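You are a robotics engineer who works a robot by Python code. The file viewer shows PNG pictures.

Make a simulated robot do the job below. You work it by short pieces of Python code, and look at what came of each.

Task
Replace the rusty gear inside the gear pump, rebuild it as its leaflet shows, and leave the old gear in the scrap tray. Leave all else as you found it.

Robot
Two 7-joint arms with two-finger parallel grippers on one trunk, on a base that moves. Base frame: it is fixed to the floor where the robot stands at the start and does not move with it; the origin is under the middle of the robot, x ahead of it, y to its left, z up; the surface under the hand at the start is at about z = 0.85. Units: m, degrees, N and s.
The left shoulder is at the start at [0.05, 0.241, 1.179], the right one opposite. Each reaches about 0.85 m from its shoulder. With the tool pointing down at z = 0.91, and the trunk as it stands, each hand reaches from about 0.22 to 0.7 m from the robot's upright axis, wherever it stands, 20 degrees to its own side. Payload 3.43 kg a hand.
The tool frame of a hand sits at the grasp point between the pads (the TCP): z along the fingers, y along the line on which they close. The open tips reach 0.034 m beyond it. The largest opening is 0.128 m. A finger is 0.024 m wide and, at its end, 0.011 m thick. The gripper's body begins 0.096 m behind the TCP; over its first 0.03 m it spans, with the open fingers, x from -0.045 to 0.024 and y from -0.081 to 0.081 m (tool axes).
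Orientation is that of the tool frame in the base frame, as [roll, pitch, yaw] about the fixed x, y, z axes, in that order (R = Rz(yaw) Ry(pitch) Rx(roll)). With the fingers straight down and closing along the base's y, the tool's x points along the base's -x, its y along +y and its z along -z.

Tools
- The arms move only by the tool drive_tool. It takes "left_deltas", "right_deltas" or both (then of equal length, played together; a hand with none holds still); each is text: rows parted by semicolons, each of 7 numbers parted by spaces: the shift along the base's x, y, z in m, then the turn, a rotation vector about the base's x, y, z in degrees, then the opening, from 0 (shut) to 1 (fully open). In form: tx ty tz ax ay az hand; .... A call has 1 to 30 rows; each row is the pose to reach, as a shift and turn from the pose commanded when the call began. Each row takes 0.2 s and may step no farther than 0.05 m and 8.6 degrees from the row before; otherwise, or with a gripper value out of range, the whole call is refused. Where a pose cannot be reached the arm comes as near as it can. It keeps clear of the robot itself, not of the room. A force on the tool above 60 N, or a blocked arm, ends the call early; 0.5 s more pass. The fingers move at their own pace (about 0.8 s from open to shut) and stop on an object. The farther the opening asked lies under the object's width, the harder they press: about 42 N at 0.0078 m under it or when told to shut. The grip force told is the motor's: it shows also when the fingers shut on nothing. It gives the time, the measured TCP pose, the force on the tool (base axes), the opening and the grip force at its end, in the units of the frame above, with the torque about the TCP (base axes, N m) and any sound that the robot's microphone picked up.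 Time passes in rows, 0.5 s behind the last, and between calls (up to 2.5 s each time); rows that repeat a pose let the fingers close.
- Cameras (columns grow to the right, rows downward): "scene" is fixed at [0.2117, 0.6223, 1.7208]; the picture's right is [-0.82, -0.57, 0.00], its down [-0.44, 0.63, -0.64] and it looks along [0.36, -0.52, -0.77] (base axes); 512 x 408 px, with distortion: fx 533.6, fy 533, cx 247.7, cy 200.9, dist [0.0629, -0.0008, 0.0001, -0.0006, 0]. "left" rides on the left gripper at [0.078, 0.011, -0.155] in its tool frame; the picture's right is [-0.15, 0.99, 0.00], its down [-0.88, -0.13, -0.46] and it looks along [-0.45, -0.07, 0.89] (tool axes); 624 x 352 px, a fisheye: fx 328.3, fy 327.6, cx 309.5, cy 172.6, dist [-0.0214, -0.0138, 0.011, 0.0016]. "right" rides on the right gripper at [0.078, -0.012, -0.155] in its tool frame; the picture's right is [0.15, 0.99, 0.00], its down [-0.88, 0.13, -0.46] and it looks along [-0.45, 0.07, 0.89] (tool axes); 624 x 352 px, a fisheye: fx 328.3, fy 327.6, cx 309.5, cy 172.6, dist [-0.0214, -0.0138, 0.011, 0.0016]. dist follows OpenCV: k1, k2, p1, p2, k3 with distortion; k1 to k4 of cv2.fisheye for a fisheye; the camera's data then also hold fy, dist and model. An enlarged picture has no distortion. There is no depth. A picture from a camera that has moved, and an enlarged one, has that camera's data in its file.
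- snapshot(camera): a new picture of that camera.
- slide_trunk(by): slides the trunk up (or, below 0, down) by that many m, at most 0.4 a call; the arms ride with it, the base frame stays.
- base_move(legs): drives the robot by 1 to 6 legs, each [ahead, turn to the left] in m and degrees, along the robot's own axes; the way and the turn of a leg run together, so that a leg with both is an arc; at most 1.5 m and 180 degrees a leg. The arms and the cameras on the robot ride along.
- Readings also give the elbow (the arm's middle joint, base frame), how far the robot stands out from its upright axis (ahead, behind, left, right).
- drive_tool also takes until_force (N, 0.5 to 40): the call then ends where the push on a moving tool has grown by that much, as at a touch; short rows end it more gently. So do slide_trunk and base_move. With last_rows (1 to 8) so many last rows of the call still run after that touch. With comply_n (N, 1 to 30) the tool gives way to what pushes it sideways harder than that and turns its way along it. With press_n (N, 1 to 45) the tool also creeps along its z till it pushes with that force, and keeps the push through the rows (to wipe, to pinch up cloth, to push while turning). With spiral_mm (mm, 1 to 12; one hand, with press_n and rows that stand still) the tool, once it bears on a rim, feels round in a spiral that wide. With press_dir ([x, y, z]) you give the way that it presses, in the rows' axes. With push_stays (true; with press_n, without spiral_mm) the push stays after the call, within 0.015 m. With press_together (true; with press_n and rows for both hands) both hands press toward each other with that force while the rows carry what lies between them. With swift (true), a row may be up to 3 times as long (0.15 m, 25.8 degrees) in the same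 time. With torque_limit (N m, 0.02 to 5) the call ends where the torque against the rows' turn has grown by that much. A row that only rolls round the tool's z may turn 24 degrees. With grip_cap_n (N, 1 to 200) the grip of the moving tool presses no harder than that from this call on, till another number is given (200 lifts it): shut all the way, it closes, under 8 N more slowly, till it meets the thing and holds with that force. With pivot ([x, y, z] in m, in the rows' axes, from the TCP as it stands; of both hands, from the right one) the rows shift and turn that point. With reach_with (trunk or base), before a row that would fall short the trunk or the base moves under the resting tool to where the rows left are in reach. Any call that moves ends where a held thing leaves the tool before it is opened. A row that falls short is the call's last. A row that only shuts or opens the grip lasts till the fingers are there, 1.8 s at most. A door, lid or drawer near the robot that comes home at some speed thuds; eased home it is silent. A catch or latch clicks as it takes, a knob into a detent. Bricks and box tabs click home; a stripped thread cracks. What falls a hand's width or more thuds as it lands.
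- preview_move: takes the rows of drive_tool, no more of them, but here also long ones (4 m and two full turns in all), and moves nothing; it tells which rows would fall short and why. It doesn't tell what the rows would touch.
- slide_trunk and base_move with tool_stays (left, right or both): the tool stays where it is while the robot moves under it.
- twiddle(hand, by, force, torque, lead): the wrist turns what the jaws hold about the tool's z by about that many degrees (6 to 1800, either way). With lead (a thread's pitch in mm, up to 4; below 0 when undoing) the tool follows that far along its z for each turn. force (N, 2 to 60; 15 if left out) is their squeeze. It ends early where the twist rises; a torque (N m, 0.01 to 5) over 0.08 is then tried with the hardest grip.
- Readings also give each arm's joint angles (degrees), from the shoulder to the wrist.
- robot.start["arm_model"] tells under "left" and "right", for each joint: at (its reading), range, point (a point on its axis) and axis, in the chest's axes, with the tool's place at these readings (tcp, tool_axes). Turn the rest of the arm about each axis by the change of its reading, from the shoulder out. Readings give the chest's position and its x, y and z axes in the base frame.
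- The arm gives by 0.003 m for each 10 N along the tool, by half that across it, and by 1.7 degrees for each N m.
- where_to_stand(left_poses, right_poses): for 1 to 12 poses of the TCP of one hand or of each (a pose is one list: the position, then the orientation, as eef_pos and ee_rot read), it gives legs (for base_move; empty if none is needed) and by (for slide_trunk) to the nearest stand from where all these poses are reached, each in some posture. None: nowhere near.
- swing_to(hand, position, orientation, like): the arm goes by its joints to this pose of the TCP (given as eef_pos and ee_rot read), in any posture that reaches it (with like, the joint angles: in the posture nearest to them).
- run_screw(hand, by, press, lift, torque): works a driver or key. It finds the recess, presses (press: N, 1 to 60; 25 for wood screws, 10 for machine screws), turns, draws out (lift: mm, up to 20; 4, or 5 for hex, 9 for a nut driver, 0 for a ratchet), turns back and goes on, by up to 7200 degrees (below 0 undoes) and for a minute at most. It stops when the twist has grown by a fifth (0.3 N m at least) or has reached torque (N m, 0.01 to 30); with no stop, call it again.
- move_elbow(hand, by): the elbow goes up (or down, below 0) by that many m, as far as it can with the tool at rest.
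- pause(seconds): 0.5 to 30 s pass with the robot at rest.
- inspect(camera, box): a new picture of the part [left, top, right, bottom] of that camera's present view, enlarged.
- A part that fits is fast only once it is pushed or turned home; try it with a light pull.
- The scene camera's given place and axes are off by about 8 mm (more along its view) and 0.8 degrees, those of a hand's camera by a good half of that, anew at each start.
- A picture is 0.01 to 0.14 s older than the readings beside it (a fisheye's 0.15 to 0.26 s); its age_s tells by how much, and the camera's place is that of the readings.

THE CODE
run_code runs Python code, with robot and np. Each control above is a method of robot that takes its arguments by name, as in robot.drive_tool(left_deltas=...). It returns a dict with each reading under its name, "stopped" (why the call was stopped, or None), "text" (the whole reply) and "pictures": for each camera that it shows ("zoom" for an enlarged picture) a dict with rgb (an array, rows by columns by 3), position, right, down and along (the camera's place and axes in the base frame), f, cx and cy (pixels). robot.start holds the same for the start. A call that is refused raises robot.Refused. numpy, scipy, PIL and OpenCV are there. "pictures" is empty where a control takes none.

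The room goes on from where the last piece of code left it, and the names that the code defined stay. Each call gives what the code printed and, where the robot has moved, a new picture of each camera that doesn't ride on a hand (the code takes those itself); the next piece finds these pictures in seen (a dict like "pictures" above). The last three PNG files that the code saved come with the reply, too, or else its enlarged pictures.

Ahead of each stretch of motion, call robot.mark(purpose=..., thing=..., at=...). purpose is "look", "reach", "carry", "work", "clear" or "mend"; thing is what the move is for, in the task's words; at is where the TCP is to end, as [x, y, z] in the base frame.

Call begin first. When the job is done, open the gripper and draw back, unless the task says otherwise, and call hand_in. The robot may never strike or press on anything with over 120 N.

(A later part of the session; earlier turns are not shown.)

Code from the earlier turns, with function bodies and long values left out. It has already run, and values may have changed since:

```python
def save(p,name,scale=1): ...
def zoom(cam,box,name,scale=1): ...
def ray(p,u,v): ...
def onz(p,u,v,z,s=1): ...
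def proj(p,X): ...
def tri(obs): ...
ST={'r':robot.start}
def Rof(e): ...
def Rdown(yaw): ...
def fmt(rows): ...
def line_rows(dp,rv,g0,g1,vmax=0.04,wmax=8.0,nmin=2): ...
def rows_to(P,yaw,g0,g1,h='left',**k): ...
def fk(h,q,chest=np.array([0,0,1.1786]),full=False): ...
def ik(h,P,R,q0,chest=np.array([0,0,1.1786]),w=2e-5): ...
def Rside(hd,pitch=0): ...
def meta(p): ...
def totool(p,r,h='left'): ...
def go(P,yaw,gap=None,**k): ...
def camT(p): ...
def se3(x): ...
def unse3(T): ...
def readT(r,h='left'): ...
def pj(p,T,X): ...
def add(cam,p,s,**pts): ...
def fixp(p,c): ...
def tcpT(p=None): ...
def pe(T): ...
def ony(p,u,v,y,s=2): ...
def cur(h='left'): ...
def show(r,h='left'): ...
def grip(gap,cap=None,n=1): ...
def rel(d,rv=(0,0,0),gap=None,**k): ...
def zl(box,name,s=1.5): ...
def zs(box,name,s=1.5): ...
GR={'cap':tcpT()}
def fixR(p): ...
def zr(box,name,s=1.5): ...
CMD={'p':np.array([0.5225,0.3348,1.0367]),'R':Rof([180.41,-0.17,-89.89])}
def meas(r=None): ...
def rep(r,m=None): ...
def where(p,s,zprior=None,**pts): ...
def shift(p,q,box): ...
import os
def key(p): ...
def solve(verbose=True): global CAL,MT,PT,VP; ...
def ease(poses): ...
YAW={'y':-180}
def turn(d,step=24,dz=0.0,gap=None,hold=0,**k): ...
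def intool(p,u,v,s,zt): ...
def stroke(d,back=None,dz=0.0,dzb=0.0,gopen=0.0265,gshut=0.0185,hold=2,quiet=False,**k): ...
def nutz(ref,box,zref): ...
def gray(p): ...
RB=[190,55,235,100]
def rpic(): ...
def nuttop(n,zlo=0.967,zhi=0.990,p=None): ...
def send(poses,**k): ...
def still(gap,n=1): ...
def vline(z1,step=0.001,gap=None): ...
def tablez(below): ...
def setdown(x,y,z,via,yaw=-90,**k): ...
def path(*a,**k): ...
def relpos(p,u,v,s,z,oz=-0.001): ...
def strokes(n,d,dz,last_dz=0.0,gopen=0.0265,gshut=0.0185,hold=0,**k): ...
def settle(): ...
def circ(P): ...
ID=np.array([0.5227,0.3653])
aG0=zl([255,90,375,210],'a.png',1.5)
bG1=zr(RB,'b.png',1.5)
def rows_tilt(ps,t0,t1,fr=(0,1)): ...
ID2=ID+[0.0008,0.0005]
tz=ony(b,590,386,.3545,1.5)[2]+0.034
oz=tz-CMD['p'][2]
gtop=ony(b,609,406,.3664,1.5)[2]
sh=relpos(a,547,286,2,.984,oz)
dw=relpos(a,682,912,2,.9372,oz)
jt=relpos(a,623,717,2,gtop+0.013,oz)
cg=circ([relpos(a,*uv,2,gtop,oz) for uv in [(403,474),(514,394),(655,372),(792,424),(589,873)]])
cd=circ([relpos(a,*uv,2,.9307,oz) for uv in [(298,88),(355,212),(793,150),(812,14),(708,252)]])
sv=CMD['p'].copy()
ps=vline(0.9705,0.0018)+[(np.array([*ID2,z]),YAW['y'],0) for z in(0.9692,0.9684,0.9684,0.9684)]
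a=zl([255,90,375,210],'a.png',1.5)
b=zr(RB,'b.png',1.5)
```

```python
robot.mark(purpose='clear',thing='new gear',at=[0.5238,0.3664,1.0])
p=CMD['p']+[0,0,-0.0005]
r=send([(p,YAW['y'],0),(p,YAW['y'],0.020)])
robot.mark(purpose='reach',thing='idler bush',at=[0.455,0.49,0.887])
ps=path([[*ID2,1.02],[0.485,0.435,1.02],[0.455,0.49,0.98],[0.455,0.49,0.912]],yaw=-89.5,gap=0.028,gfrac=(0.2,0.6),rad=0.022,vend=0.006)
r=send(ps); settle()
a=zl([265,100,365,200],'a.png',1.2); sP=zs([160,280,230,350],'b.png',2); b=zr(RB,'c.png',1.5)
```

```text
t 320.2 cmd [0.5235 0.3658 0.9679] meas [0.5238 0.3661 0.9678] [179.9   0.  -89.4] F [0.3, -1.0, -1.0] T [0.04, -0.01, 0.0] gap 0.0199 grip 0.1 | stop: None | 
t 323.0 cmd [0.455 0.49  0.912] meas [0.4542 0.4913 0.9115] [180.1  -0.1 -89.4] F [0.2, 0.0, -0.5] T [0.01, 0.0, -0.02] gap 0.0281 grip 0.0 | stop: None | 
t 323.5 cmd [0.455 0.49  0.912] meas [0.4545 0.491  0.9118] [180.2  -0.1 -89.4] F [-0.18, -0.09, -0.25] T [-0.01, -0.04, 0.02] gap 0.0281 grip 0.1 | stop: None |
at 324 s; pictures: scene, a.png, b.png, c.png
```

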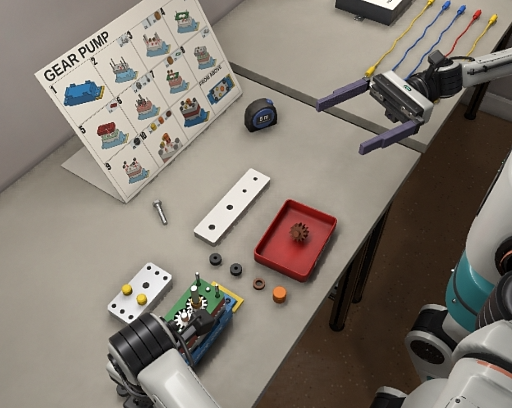

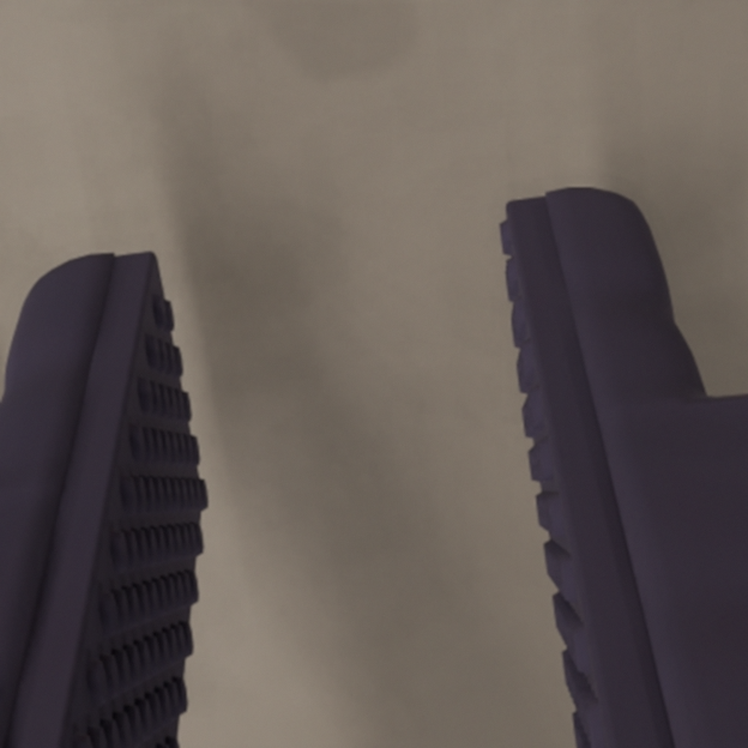

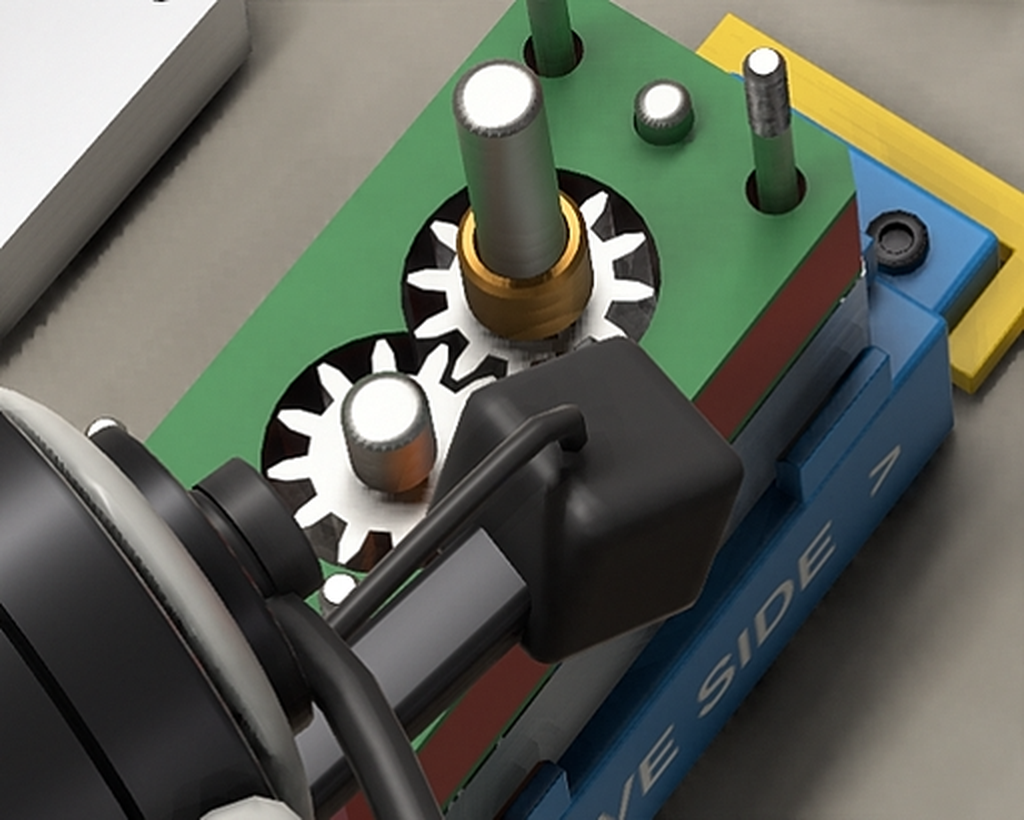

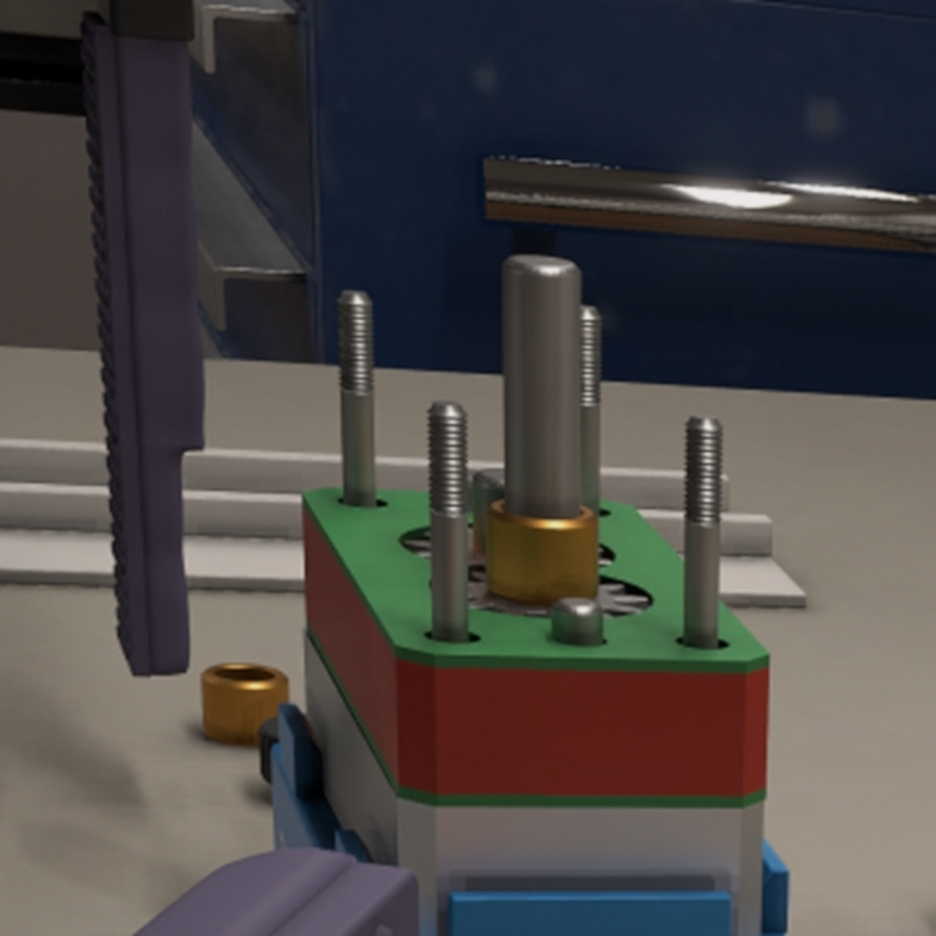

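```python
Lw=fixp(robot.snapshot(camera='left')['pictures']['left'],'L'); save(Lw,'a.png',2)
print('bush top by right cam',onz(b,245,672,0.864,1.5),'before',onz(bG1,55,727,0.864,1.5))
print(ST['r']['text'][-400:])
Rw=fixR(robot.snapshot(camera='right')['pictures']['right']); save(Rw,'b.png',2)
```

```text
bush top by right cam [0.498  0.5319 0.864 ] before [0.4569 0.4876 0.864 ]
 0.04, 0.02]
right_finger_gap: 0.1281
right_grip_force: 0.1
right_joint angles: [17.2, 69.3, -44.4, 120.1, -5.3, 23.5, -117.3]
right_elbow: [0.1681, -0.5278, 1.0709]
trunk travel left (down, up): [-0.35, 0.051]
robot x, y, heading: [0.0718, -0.0006, 0.1]
stands out: [0.504, 0.28, 0.603, 0.597]
chest position: [0.0699, -0.0009, 1.1812]
chest axes: [[1.0, 0.0, 0.0], [0.0, 1.0, 0.0], [0.0, 0.0, 1.0]]
at 324 s; pictures: a.png, b.png
```

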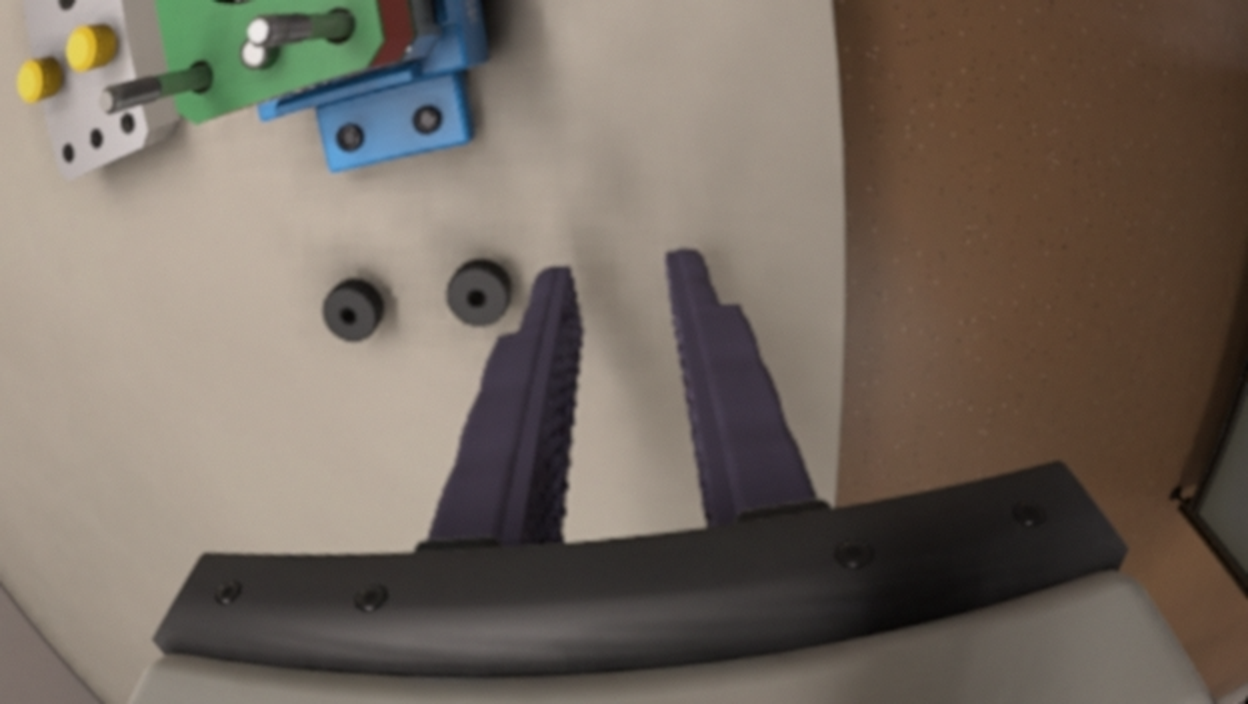

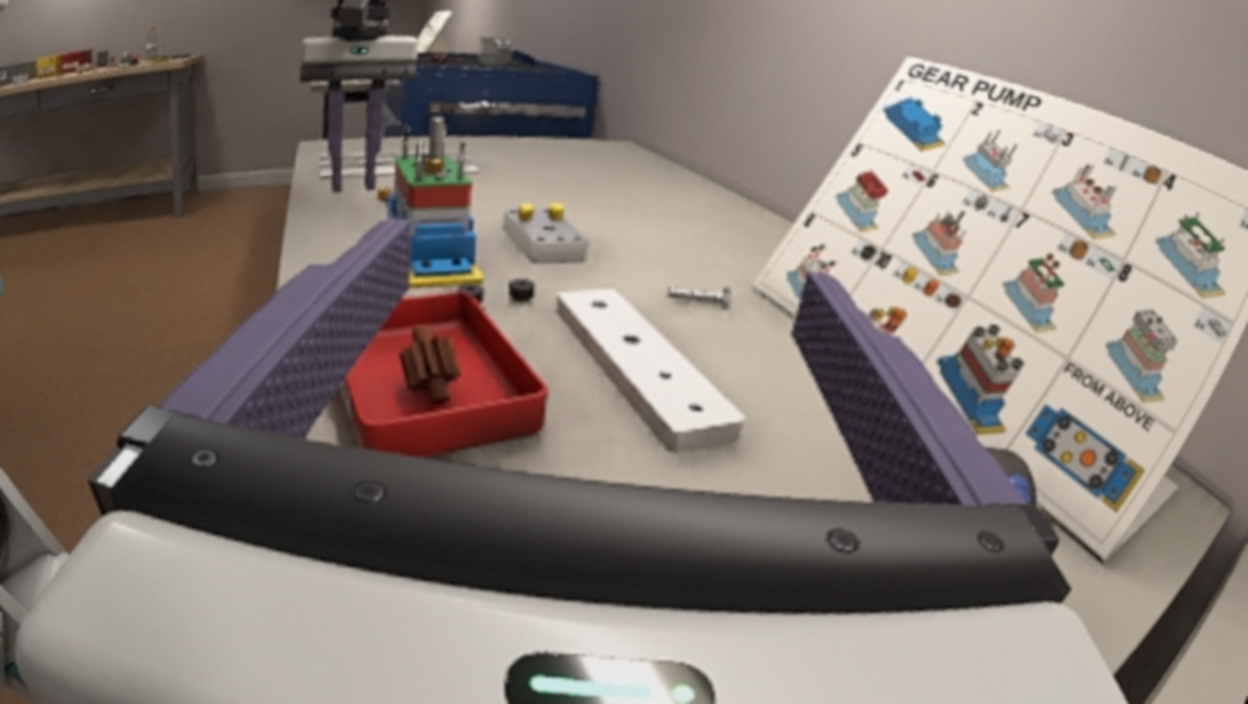

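```python
robot.mark(purpose='mend',thing='idler bush',at=[0.496,0.534,0.887])
r=send(path([[0.4955,0.5335,0.912]],vend=0.008,acc=0.01)); settle()
a=zl([255,85,375,205],'a.png',1.5)
```

```text
t 324.8 cmd [0.4955 0.5335 0.912 ] meas [0.4953 0.5351 0.9123] [180.1  -0.2 -89.4] F [0.6, -0.7, -0.9] T [0.01, 0.01, 0.0] gap 0.0281 grip 0.0 | stop: None | 
t 325.3 cmd [0.4955 0.5335 0.912 ] meas [0.4953 0.5342 0.9121] [180.2  -0.1 -89.4] F [-0.24, -0.22, 0.32] T [-0.03, 0.01, 0.01] gap 0.0281 grip 0.0 | stop: None |
at 325 s; pictures: scene, a.png
```

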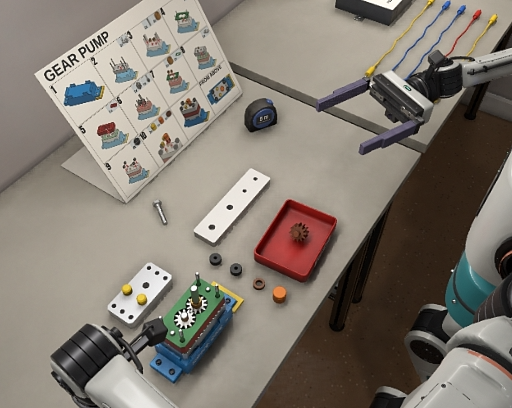

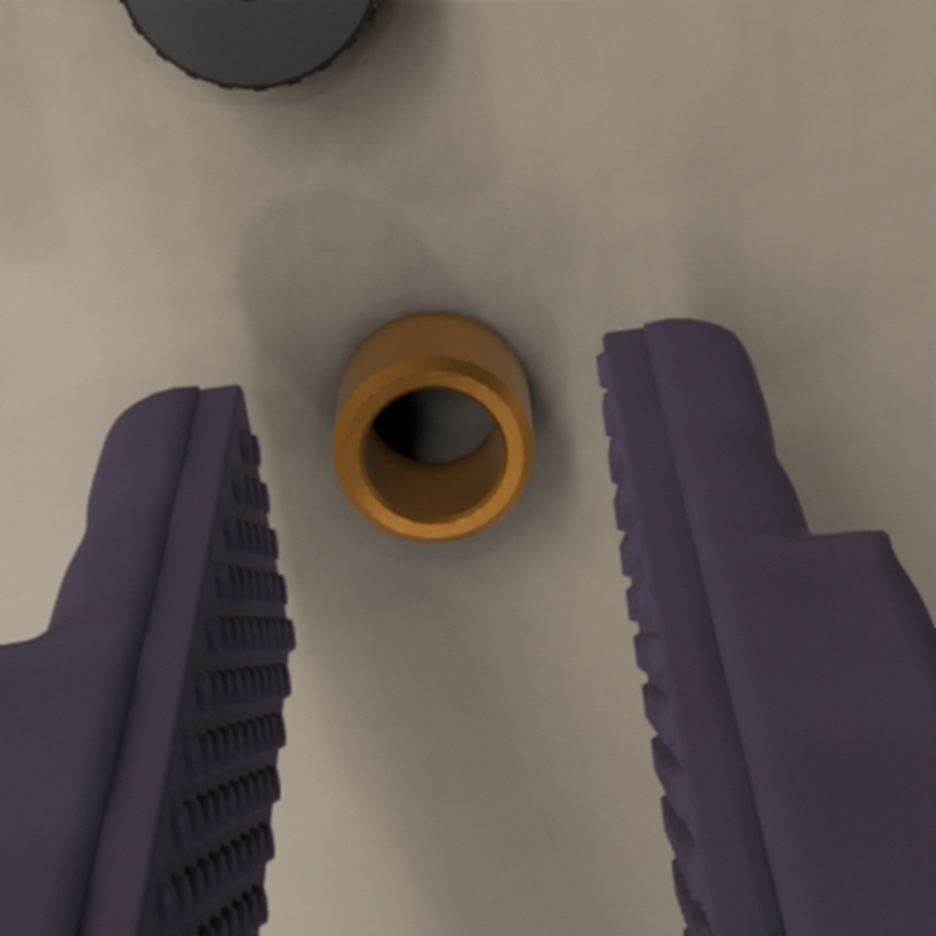

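```python
d=relpos(a,433,453,1.5,0.864,0.0); print(d); assert np.linalg.norm(d)<0.004
robot.mark(purpose='reach',thing='idler bush',at=[0.496,0.534,0.887])
p=CMD['p']+d; p[2]=0.8875
r=send(path([p],vend=0.005,acc=0.005))
r=send(still(0.0135,1))
robot.mark(purpose='carry',thing='idler bush',at=[0.5238,0.3664,0.9688])
ps=path([[p[0],p[1],0.97],[0.512,0.44,1.025],[*ID2,1.025],[*ID2,0.987]],rad=0.022,vend=0.005,acc=0.01)
r=send(ps); settle()
a=zl([255,90,375,210],'a.png',2); b=zr(RB,'b.png',1.5)
```

```text
[ 0.001   0.0022 -0.    ]
t 326.5 cmd [0.4965 0.5357 0.8875] meas [0.4967 0.5355 0.8881] [180.2  -0.1 -89.4] F [-0.6, -0.2, -0.3] T [-0.03, -0.03, -0.01] gap 0.0281 grip 0.1 | stop: None | 
t 327.3 cmd [0.4965 0.5357 0.8875] meas [0.4967 0.5354 0.8878] [180.2  -0.1 -89.4] F [0.2, -0.01, 0.18] T [-0.01, -0.01, -0.01] gap 0.0169 grip 16.2 | stop: None | 
t 330.1 cmd [0.5235 0.3658 0.987 ] meas [0.5231 0.3669 0.9863] [180.2  -0.1 -89.4] F [-0.8, 0.2, 0.1] T [0.0, 0.02, 0.04] gap 0.0169 grip 16.7 | stop: None | 
t 330.6 cmd [0.5235 0.3658 0.987 ] meas [0.5229 0.367  0.9864] [180.2  -0.1 -89.4] F [0.02, -0.38, -0.4] T [0.01, 0.01, 0.01] gap 0.0169 grip 16.1 | stop: None |
at 331 s; pictures: scene, a.png, b.png
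```

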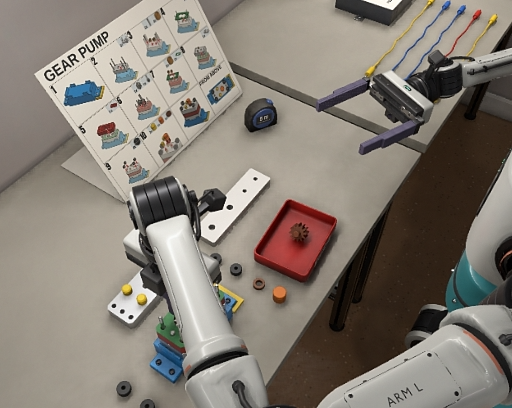

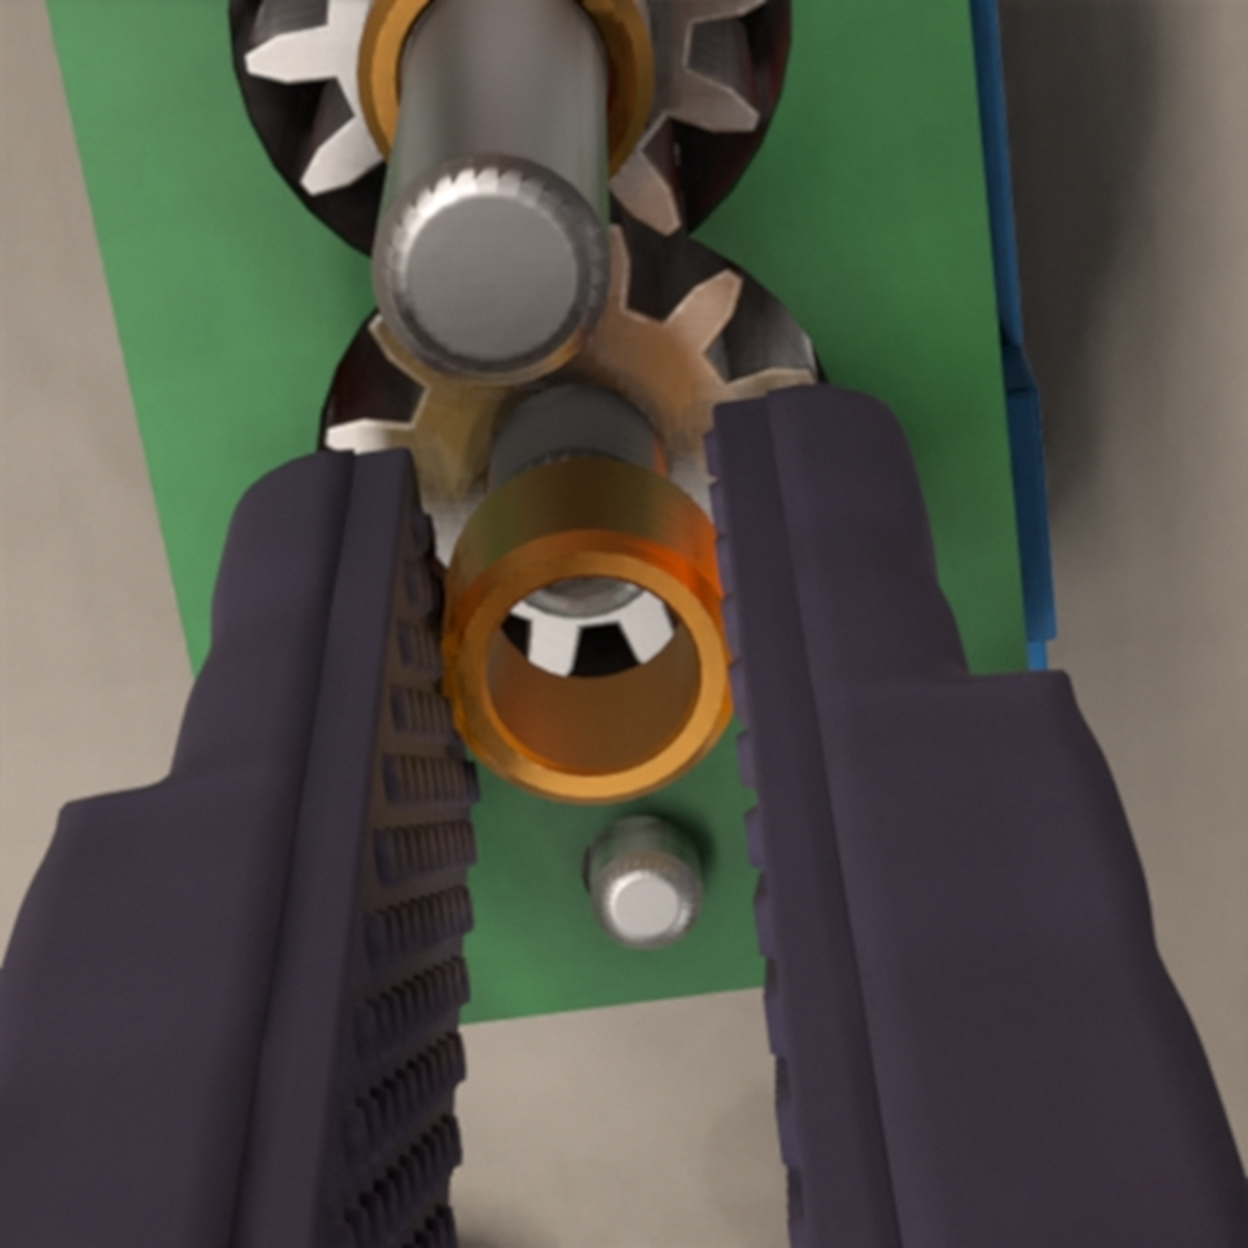

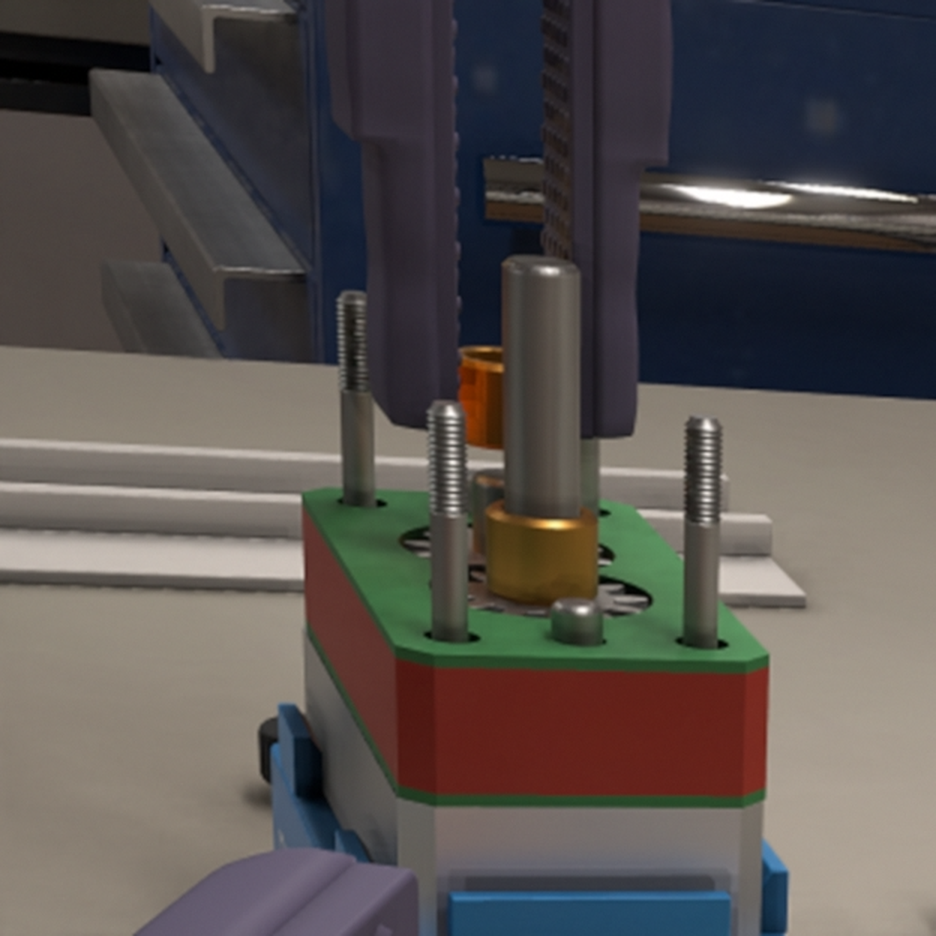

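```python
tz=ony(b,605,437,.3545,1.5)[2]+0.034; oz=tz-CMD['p'][2]; bot=ony(b,492,449,.3574,1.5)[2]; print(tz,oz,'bush bottom',bot,'jt',ony(b,492,475,.3664,1.5))
bu=circ([relpos(a,*uv,2,bot+0.014,oz) for uv in [(484,675),(592,575),(702,675),(594,776)]]); print('bush',bu[:2])
cg=circ([relpos(a,*uv,2,.9307,oz) for uv in [(327,436),(374,321),(733,275),(812,378)]]); print('idler teeth',cg)
print('journal base',circ([relpos(a,*uv,2,.9307,oz) for uv in [(490,470),(510,412),(575,384),(640,412),(664,460)]])[:2])
print('journal top edge',relpos(a,582,617,2,.943,oz),'shaft',relpos(a,490,277,2,.984,oz),'dowel',relpos(a,644,905,2,.9372,oz))
```

```text
0.9874289167571837 0.00042891675718370603 bush bottom 0.9499125281479284 jt [0.5217 0.3664 0.9437]
bush (array([-0.0001,  0.0004]), np.float64(0.006543560857806364))
idler teeth (array([ 0.0007, -0.0003]), np.float64(0.017188601619292834), np.float64(14.36372394451274), array([ -15.9,  -45.7, -135.2, -165.8]))
journal base (array([ 0.0007, -0.0004]), np.float64(0.005964737090380355))
journal top edge [ 0.0011  0.0054 -0.    ] shaft [ 0.001  -0.0311 -0.    ] dowel [ 0.0001  0.0306 -0.    ]
at 331 s; pictures: none, as the robot has not moved
```

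```python
ID3=ID2+[0.0008,-0.0008]
zs_=[0.9845,0.982,0.980,0.978,0.976,0.9735,0.971,0.9692,0.9682,0.9682,0.9682]
r=send([(np.array([*ID3,z]),YAW['y'],0.0135) for z in zs_],until_force=3)
a=zl([255,90,375,210],'a.png',1.2); b=zr(RB,'b.png',1.5)
```

```text
t 332.0 cmd None meas [0.5247 0.3654 0.9817] [180.1  -0.1 -89.4] F [-0.2, -0.3, 0.1] T [-0.01, 0.02, -0.02] gap 0.0169 grip 16.5 | stop: stopped in row 4 (left hand): the force on the tool changed by as much as was asked; the commanded pose now lies on the row's line, as far along as the tool got | stopped in row 4 (left hand): the force on the tool changed by as much as was asked; the commanded pose now lies on the row's line, as far along as the tool got
at 332 s; pictures: scene, a.png, b.png
```

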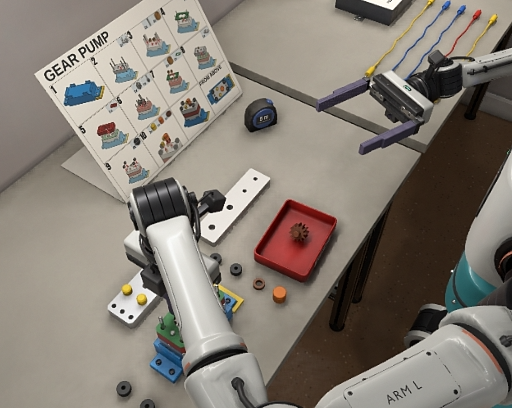

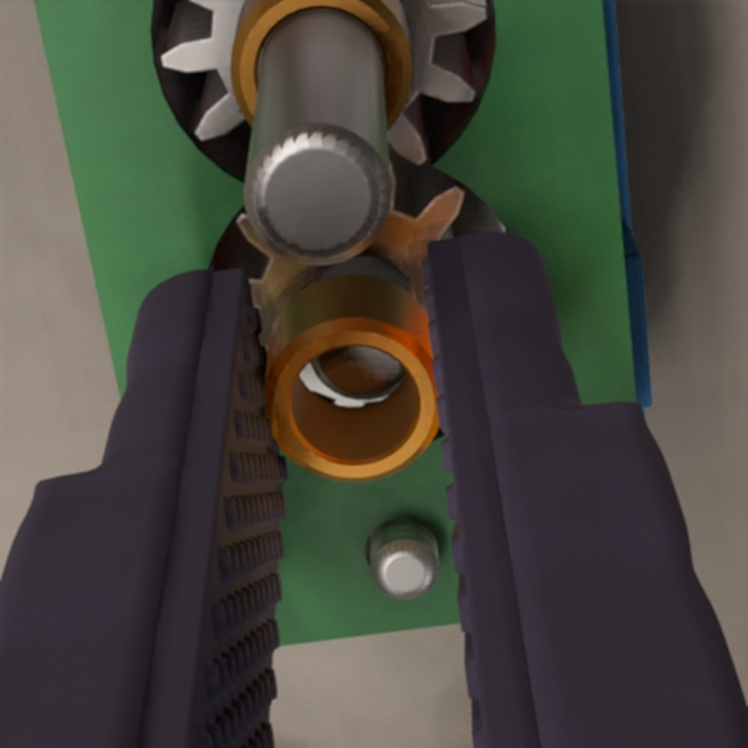

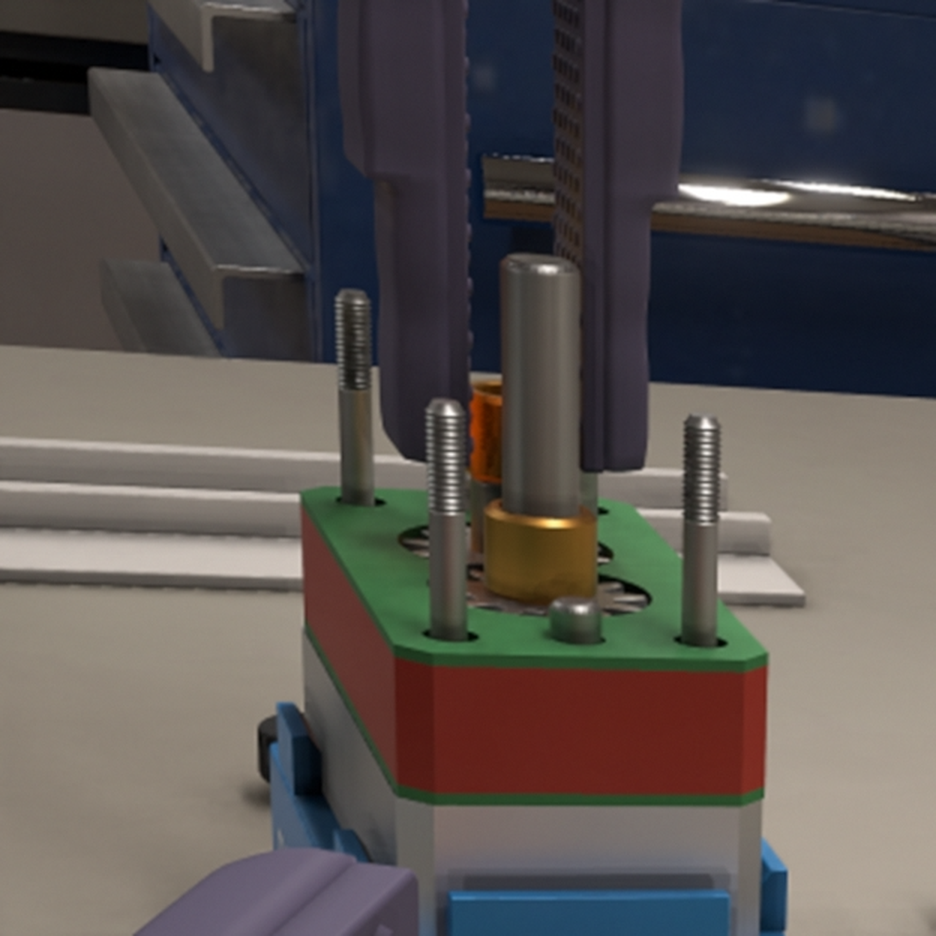

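```python
CMD['p']=np.array([*ID3,0.9812])
settle()
a=zl([275,110,355,200],'a.png',2); b2=zr(RB,'x.png',1.5); os.remove('x.png')
print(shift(b,b2,(380,260,440,320)),shift(b,b2,(275,260,320,320)))
```

```text
t 332.5 cmd [0.5243 0.365  0.9812] meas [0.5247 0.3656 0.9817] [180.1  -0.1 -89.4] F [-0.26, -0.25, -0.01] T [0.03, 0.03, -0.01] gap 0.0169 grip 16.7 | stop: None | 
[0.99 0.8  0.99] [1.04 0.99 0.98]
at 333 s; pictures: scene, a.png
```

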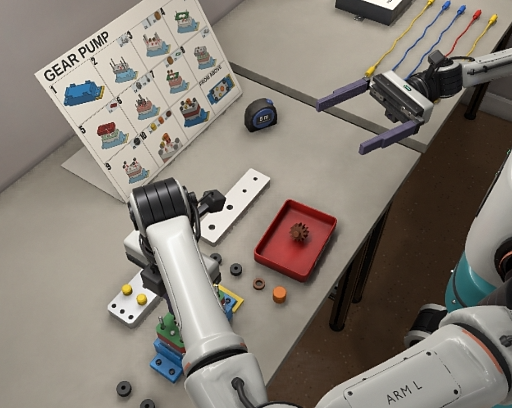

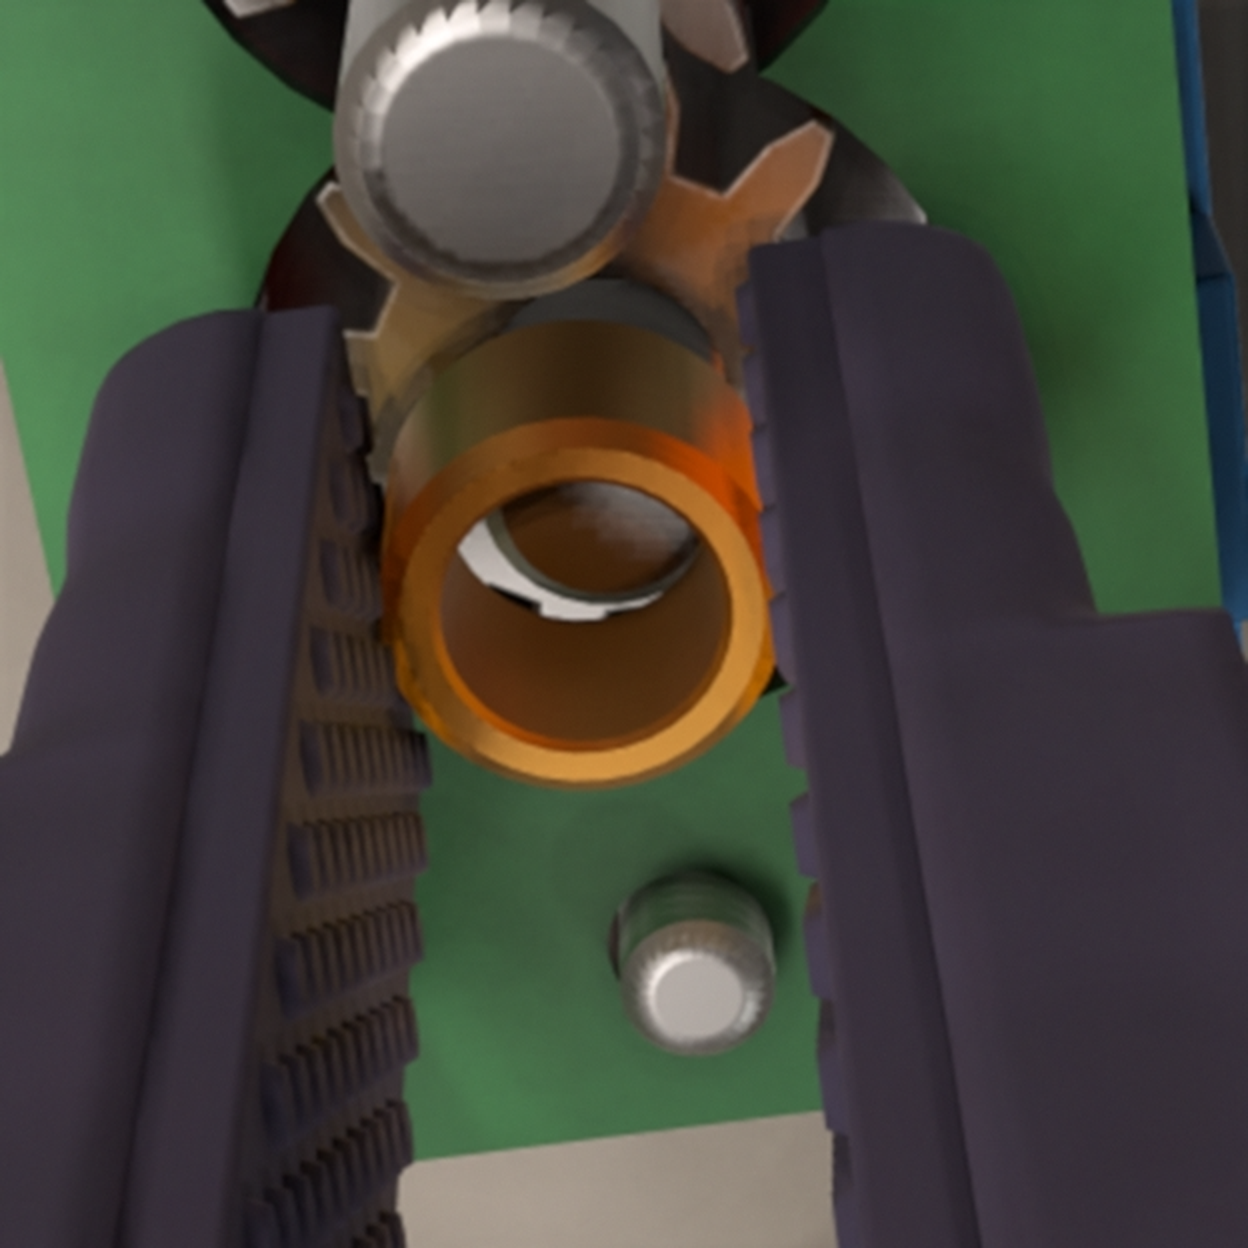

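```python
def off_bush(a,s,bpts,jpts,zj=0.943):
    bu=circ([relpos(a,*uv,s,0.944+0.014,0.0005) for uv in bpts]); jo=circ([relpos(a,*uv,s,zj,0.0005) for uv in jpts]); print(bu[:2],jo[:2]); return jo[0]-bu[0]
d=off_bush(a,2,[(441,615),(585,479),(731,610),(590,750)],[(487,520),(515,568),(560,594),(610,602),(660,589),(700,552)]); print(d)
p=CMD['p']+[d[0],d[1],0.0002]
r=send([(p,YAW['y'],0.0135)]*3)
a=zl([275,110,355,200],'a.png',1.5)
```

```text
(array([-0.0001,  0.0005]), np.float64(0.00646707784801116)) (array([-0.0009,  0.0011]), np.float64(0.005563268545518425))
[-0.0008  0.0006]
t 333.2 cmd [0.5235 0.3656 0.9814] meas [0.5238 0.3661 0.9807] [180.2  -0.1 -89.4] F [-0.01, -0.34, -0.43] T [0.0, -0.03, 0.02] gap 0.0169 grip 16.8 | stop: None |
at 333 s; pictures: scene, a.png
```

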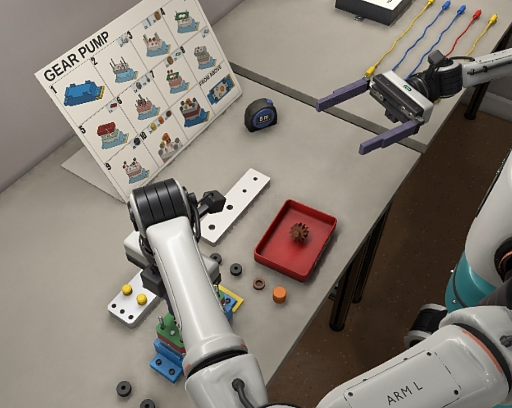

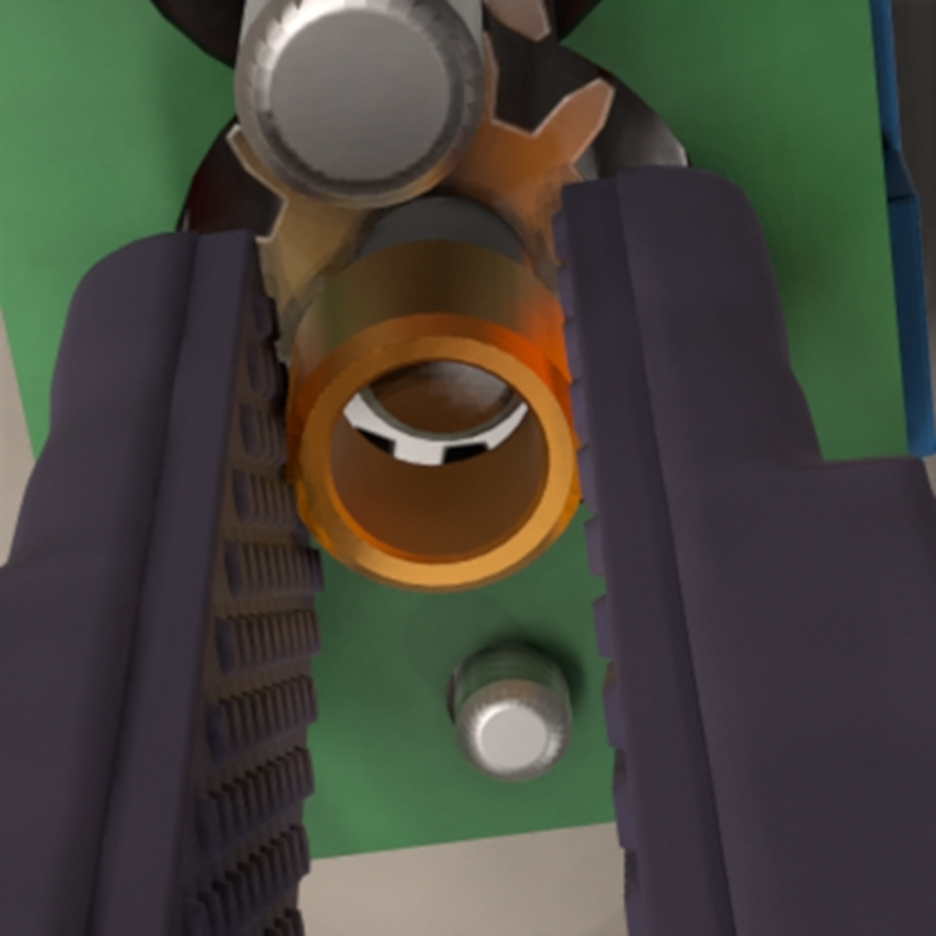

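```python
sh=relpos(a,360,92,1.5,.984,0.0004); dw=relpos(a,512,737,1.5,.9372,0.0004)
j1=sh+[-0.0003,0.0307,0]; j2=dw+[0.0006,-0.031,0]; print(j1,j2,'tooth',relpos(a,606,84,1.5,.9307,0.0004)-0.0172*np.array([np.cos(np.radians(-135.2)),np.sin(np.radians(-135.2)),0]))
d=(j1+j2)/2-[-0.0001,0.0004,0]; print(d)
```

```text
[-0.0006 -0.0002  0.    ] [-0.0006  0.      0.    ] tooth [-0.0006  0.0002  0.    ]
[-0.0005 -0.0005  0.    ]
at 333 s; pictures: none, as the robot has not moved
```

```python
xy=CMD['p'][:2]+[-0.0004,-0.0004]
zs_=[0.9812,0.980,0.9785,0.977,0.975,0.973,0.971,0.9692,0.9682,0.9682,0.9682]
r=send([(np.array([*xy,z]),YAW['y'],0.0135) for z in zs_],until_force=5)
a=zl([255,90,375,210],'a.png',1.2); b=zr(RB,'b.png',1.5)
```

```text
t 335.6 cmd [0.5231 0.3652 0.9682] meas [0.5234 0.3659 0.9677] [180.2  -0.1 -89.4] F [0.1, -0.16, 0.54] T [-0.01, 0.0, -0.04] gap 0.0169 grip 16.4 | stop: None |
at 336 s; pictures: scene, a.png, b.png
```

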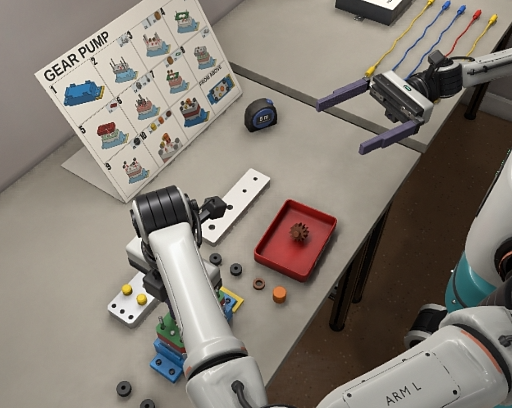

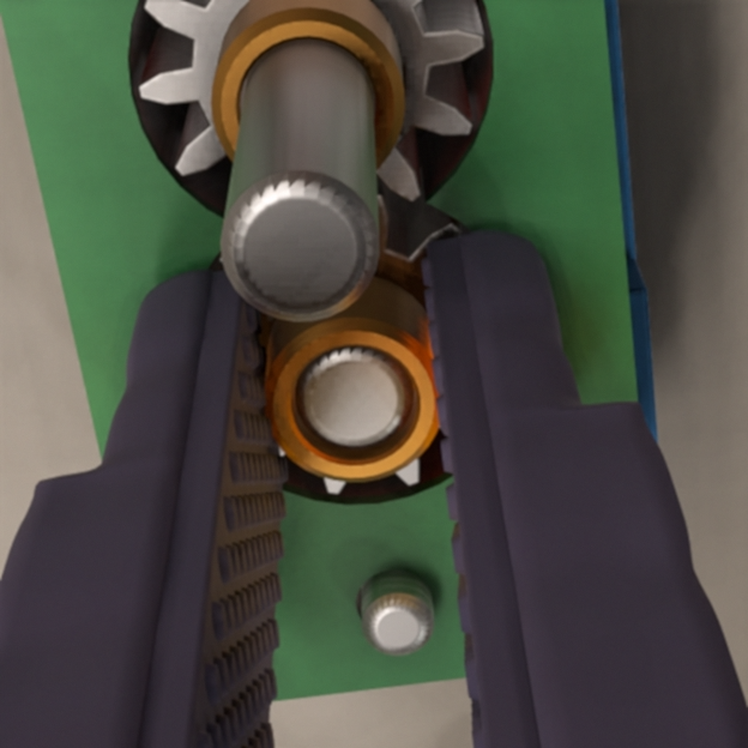

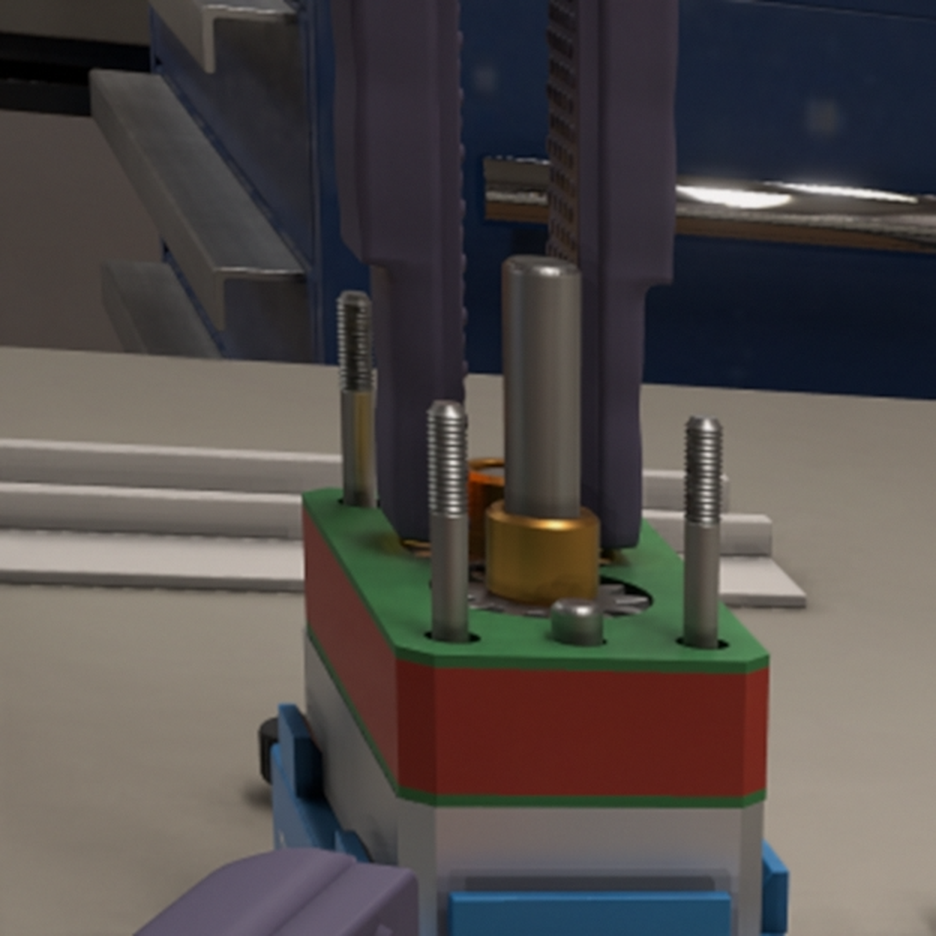

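```python
robot.mark(purpose='clear',thing='idler bush',at=[0.5238,0.3664,1.0])
r=send(still(0.025))
robot.mark(purpose='reach',thing='pump cover',at=[0.645,0.35,0.888])
ps=path([[*CMD['p'][:2],1.028],[0.60,0.358,1.028],[0.645,0.35,0.98],[0.645,0.35,0.93]],gap=0.074,gfrac=(0.3,0.7),rad=0.022,vend=0.006,yaw=-89.5)
r=send(ps); settle()
a=zl([215,30,405,240],'a.png',1.5)
```

```text
t 336.4 cmd [0.5231 0.3652 0.9682] meas [0.5233 0.3659 0.9677] [180.2  -0.1 -89.4] F [0.02, -0.05, -0.29] T [-0.04, -0.01, 0.01] gap 0.0251 grip 0.1 | stop: None | 
t 338.8 cmd [0.645 0.35  0.93 ] meas [0.6443 0.3501 0.9301] [180.    0.  -89.4] F [0.3, 0.5, 0.9] T [-0.03, -0.04, 0.0] gap 0.0742 grip 0.1 | stop: None | 
t 339.3 cmd [0.645 0.35  0.93 ] meas [0.6442 0.3502 0.9303] [180.1   0.  -89.4] F [0.2, -0.11, -0.23] T [-0.01, 0.06, -0.02] gap 0.0742 grip 0.1 | stop: None |
at 339 s; pictures: scene, a.png
```

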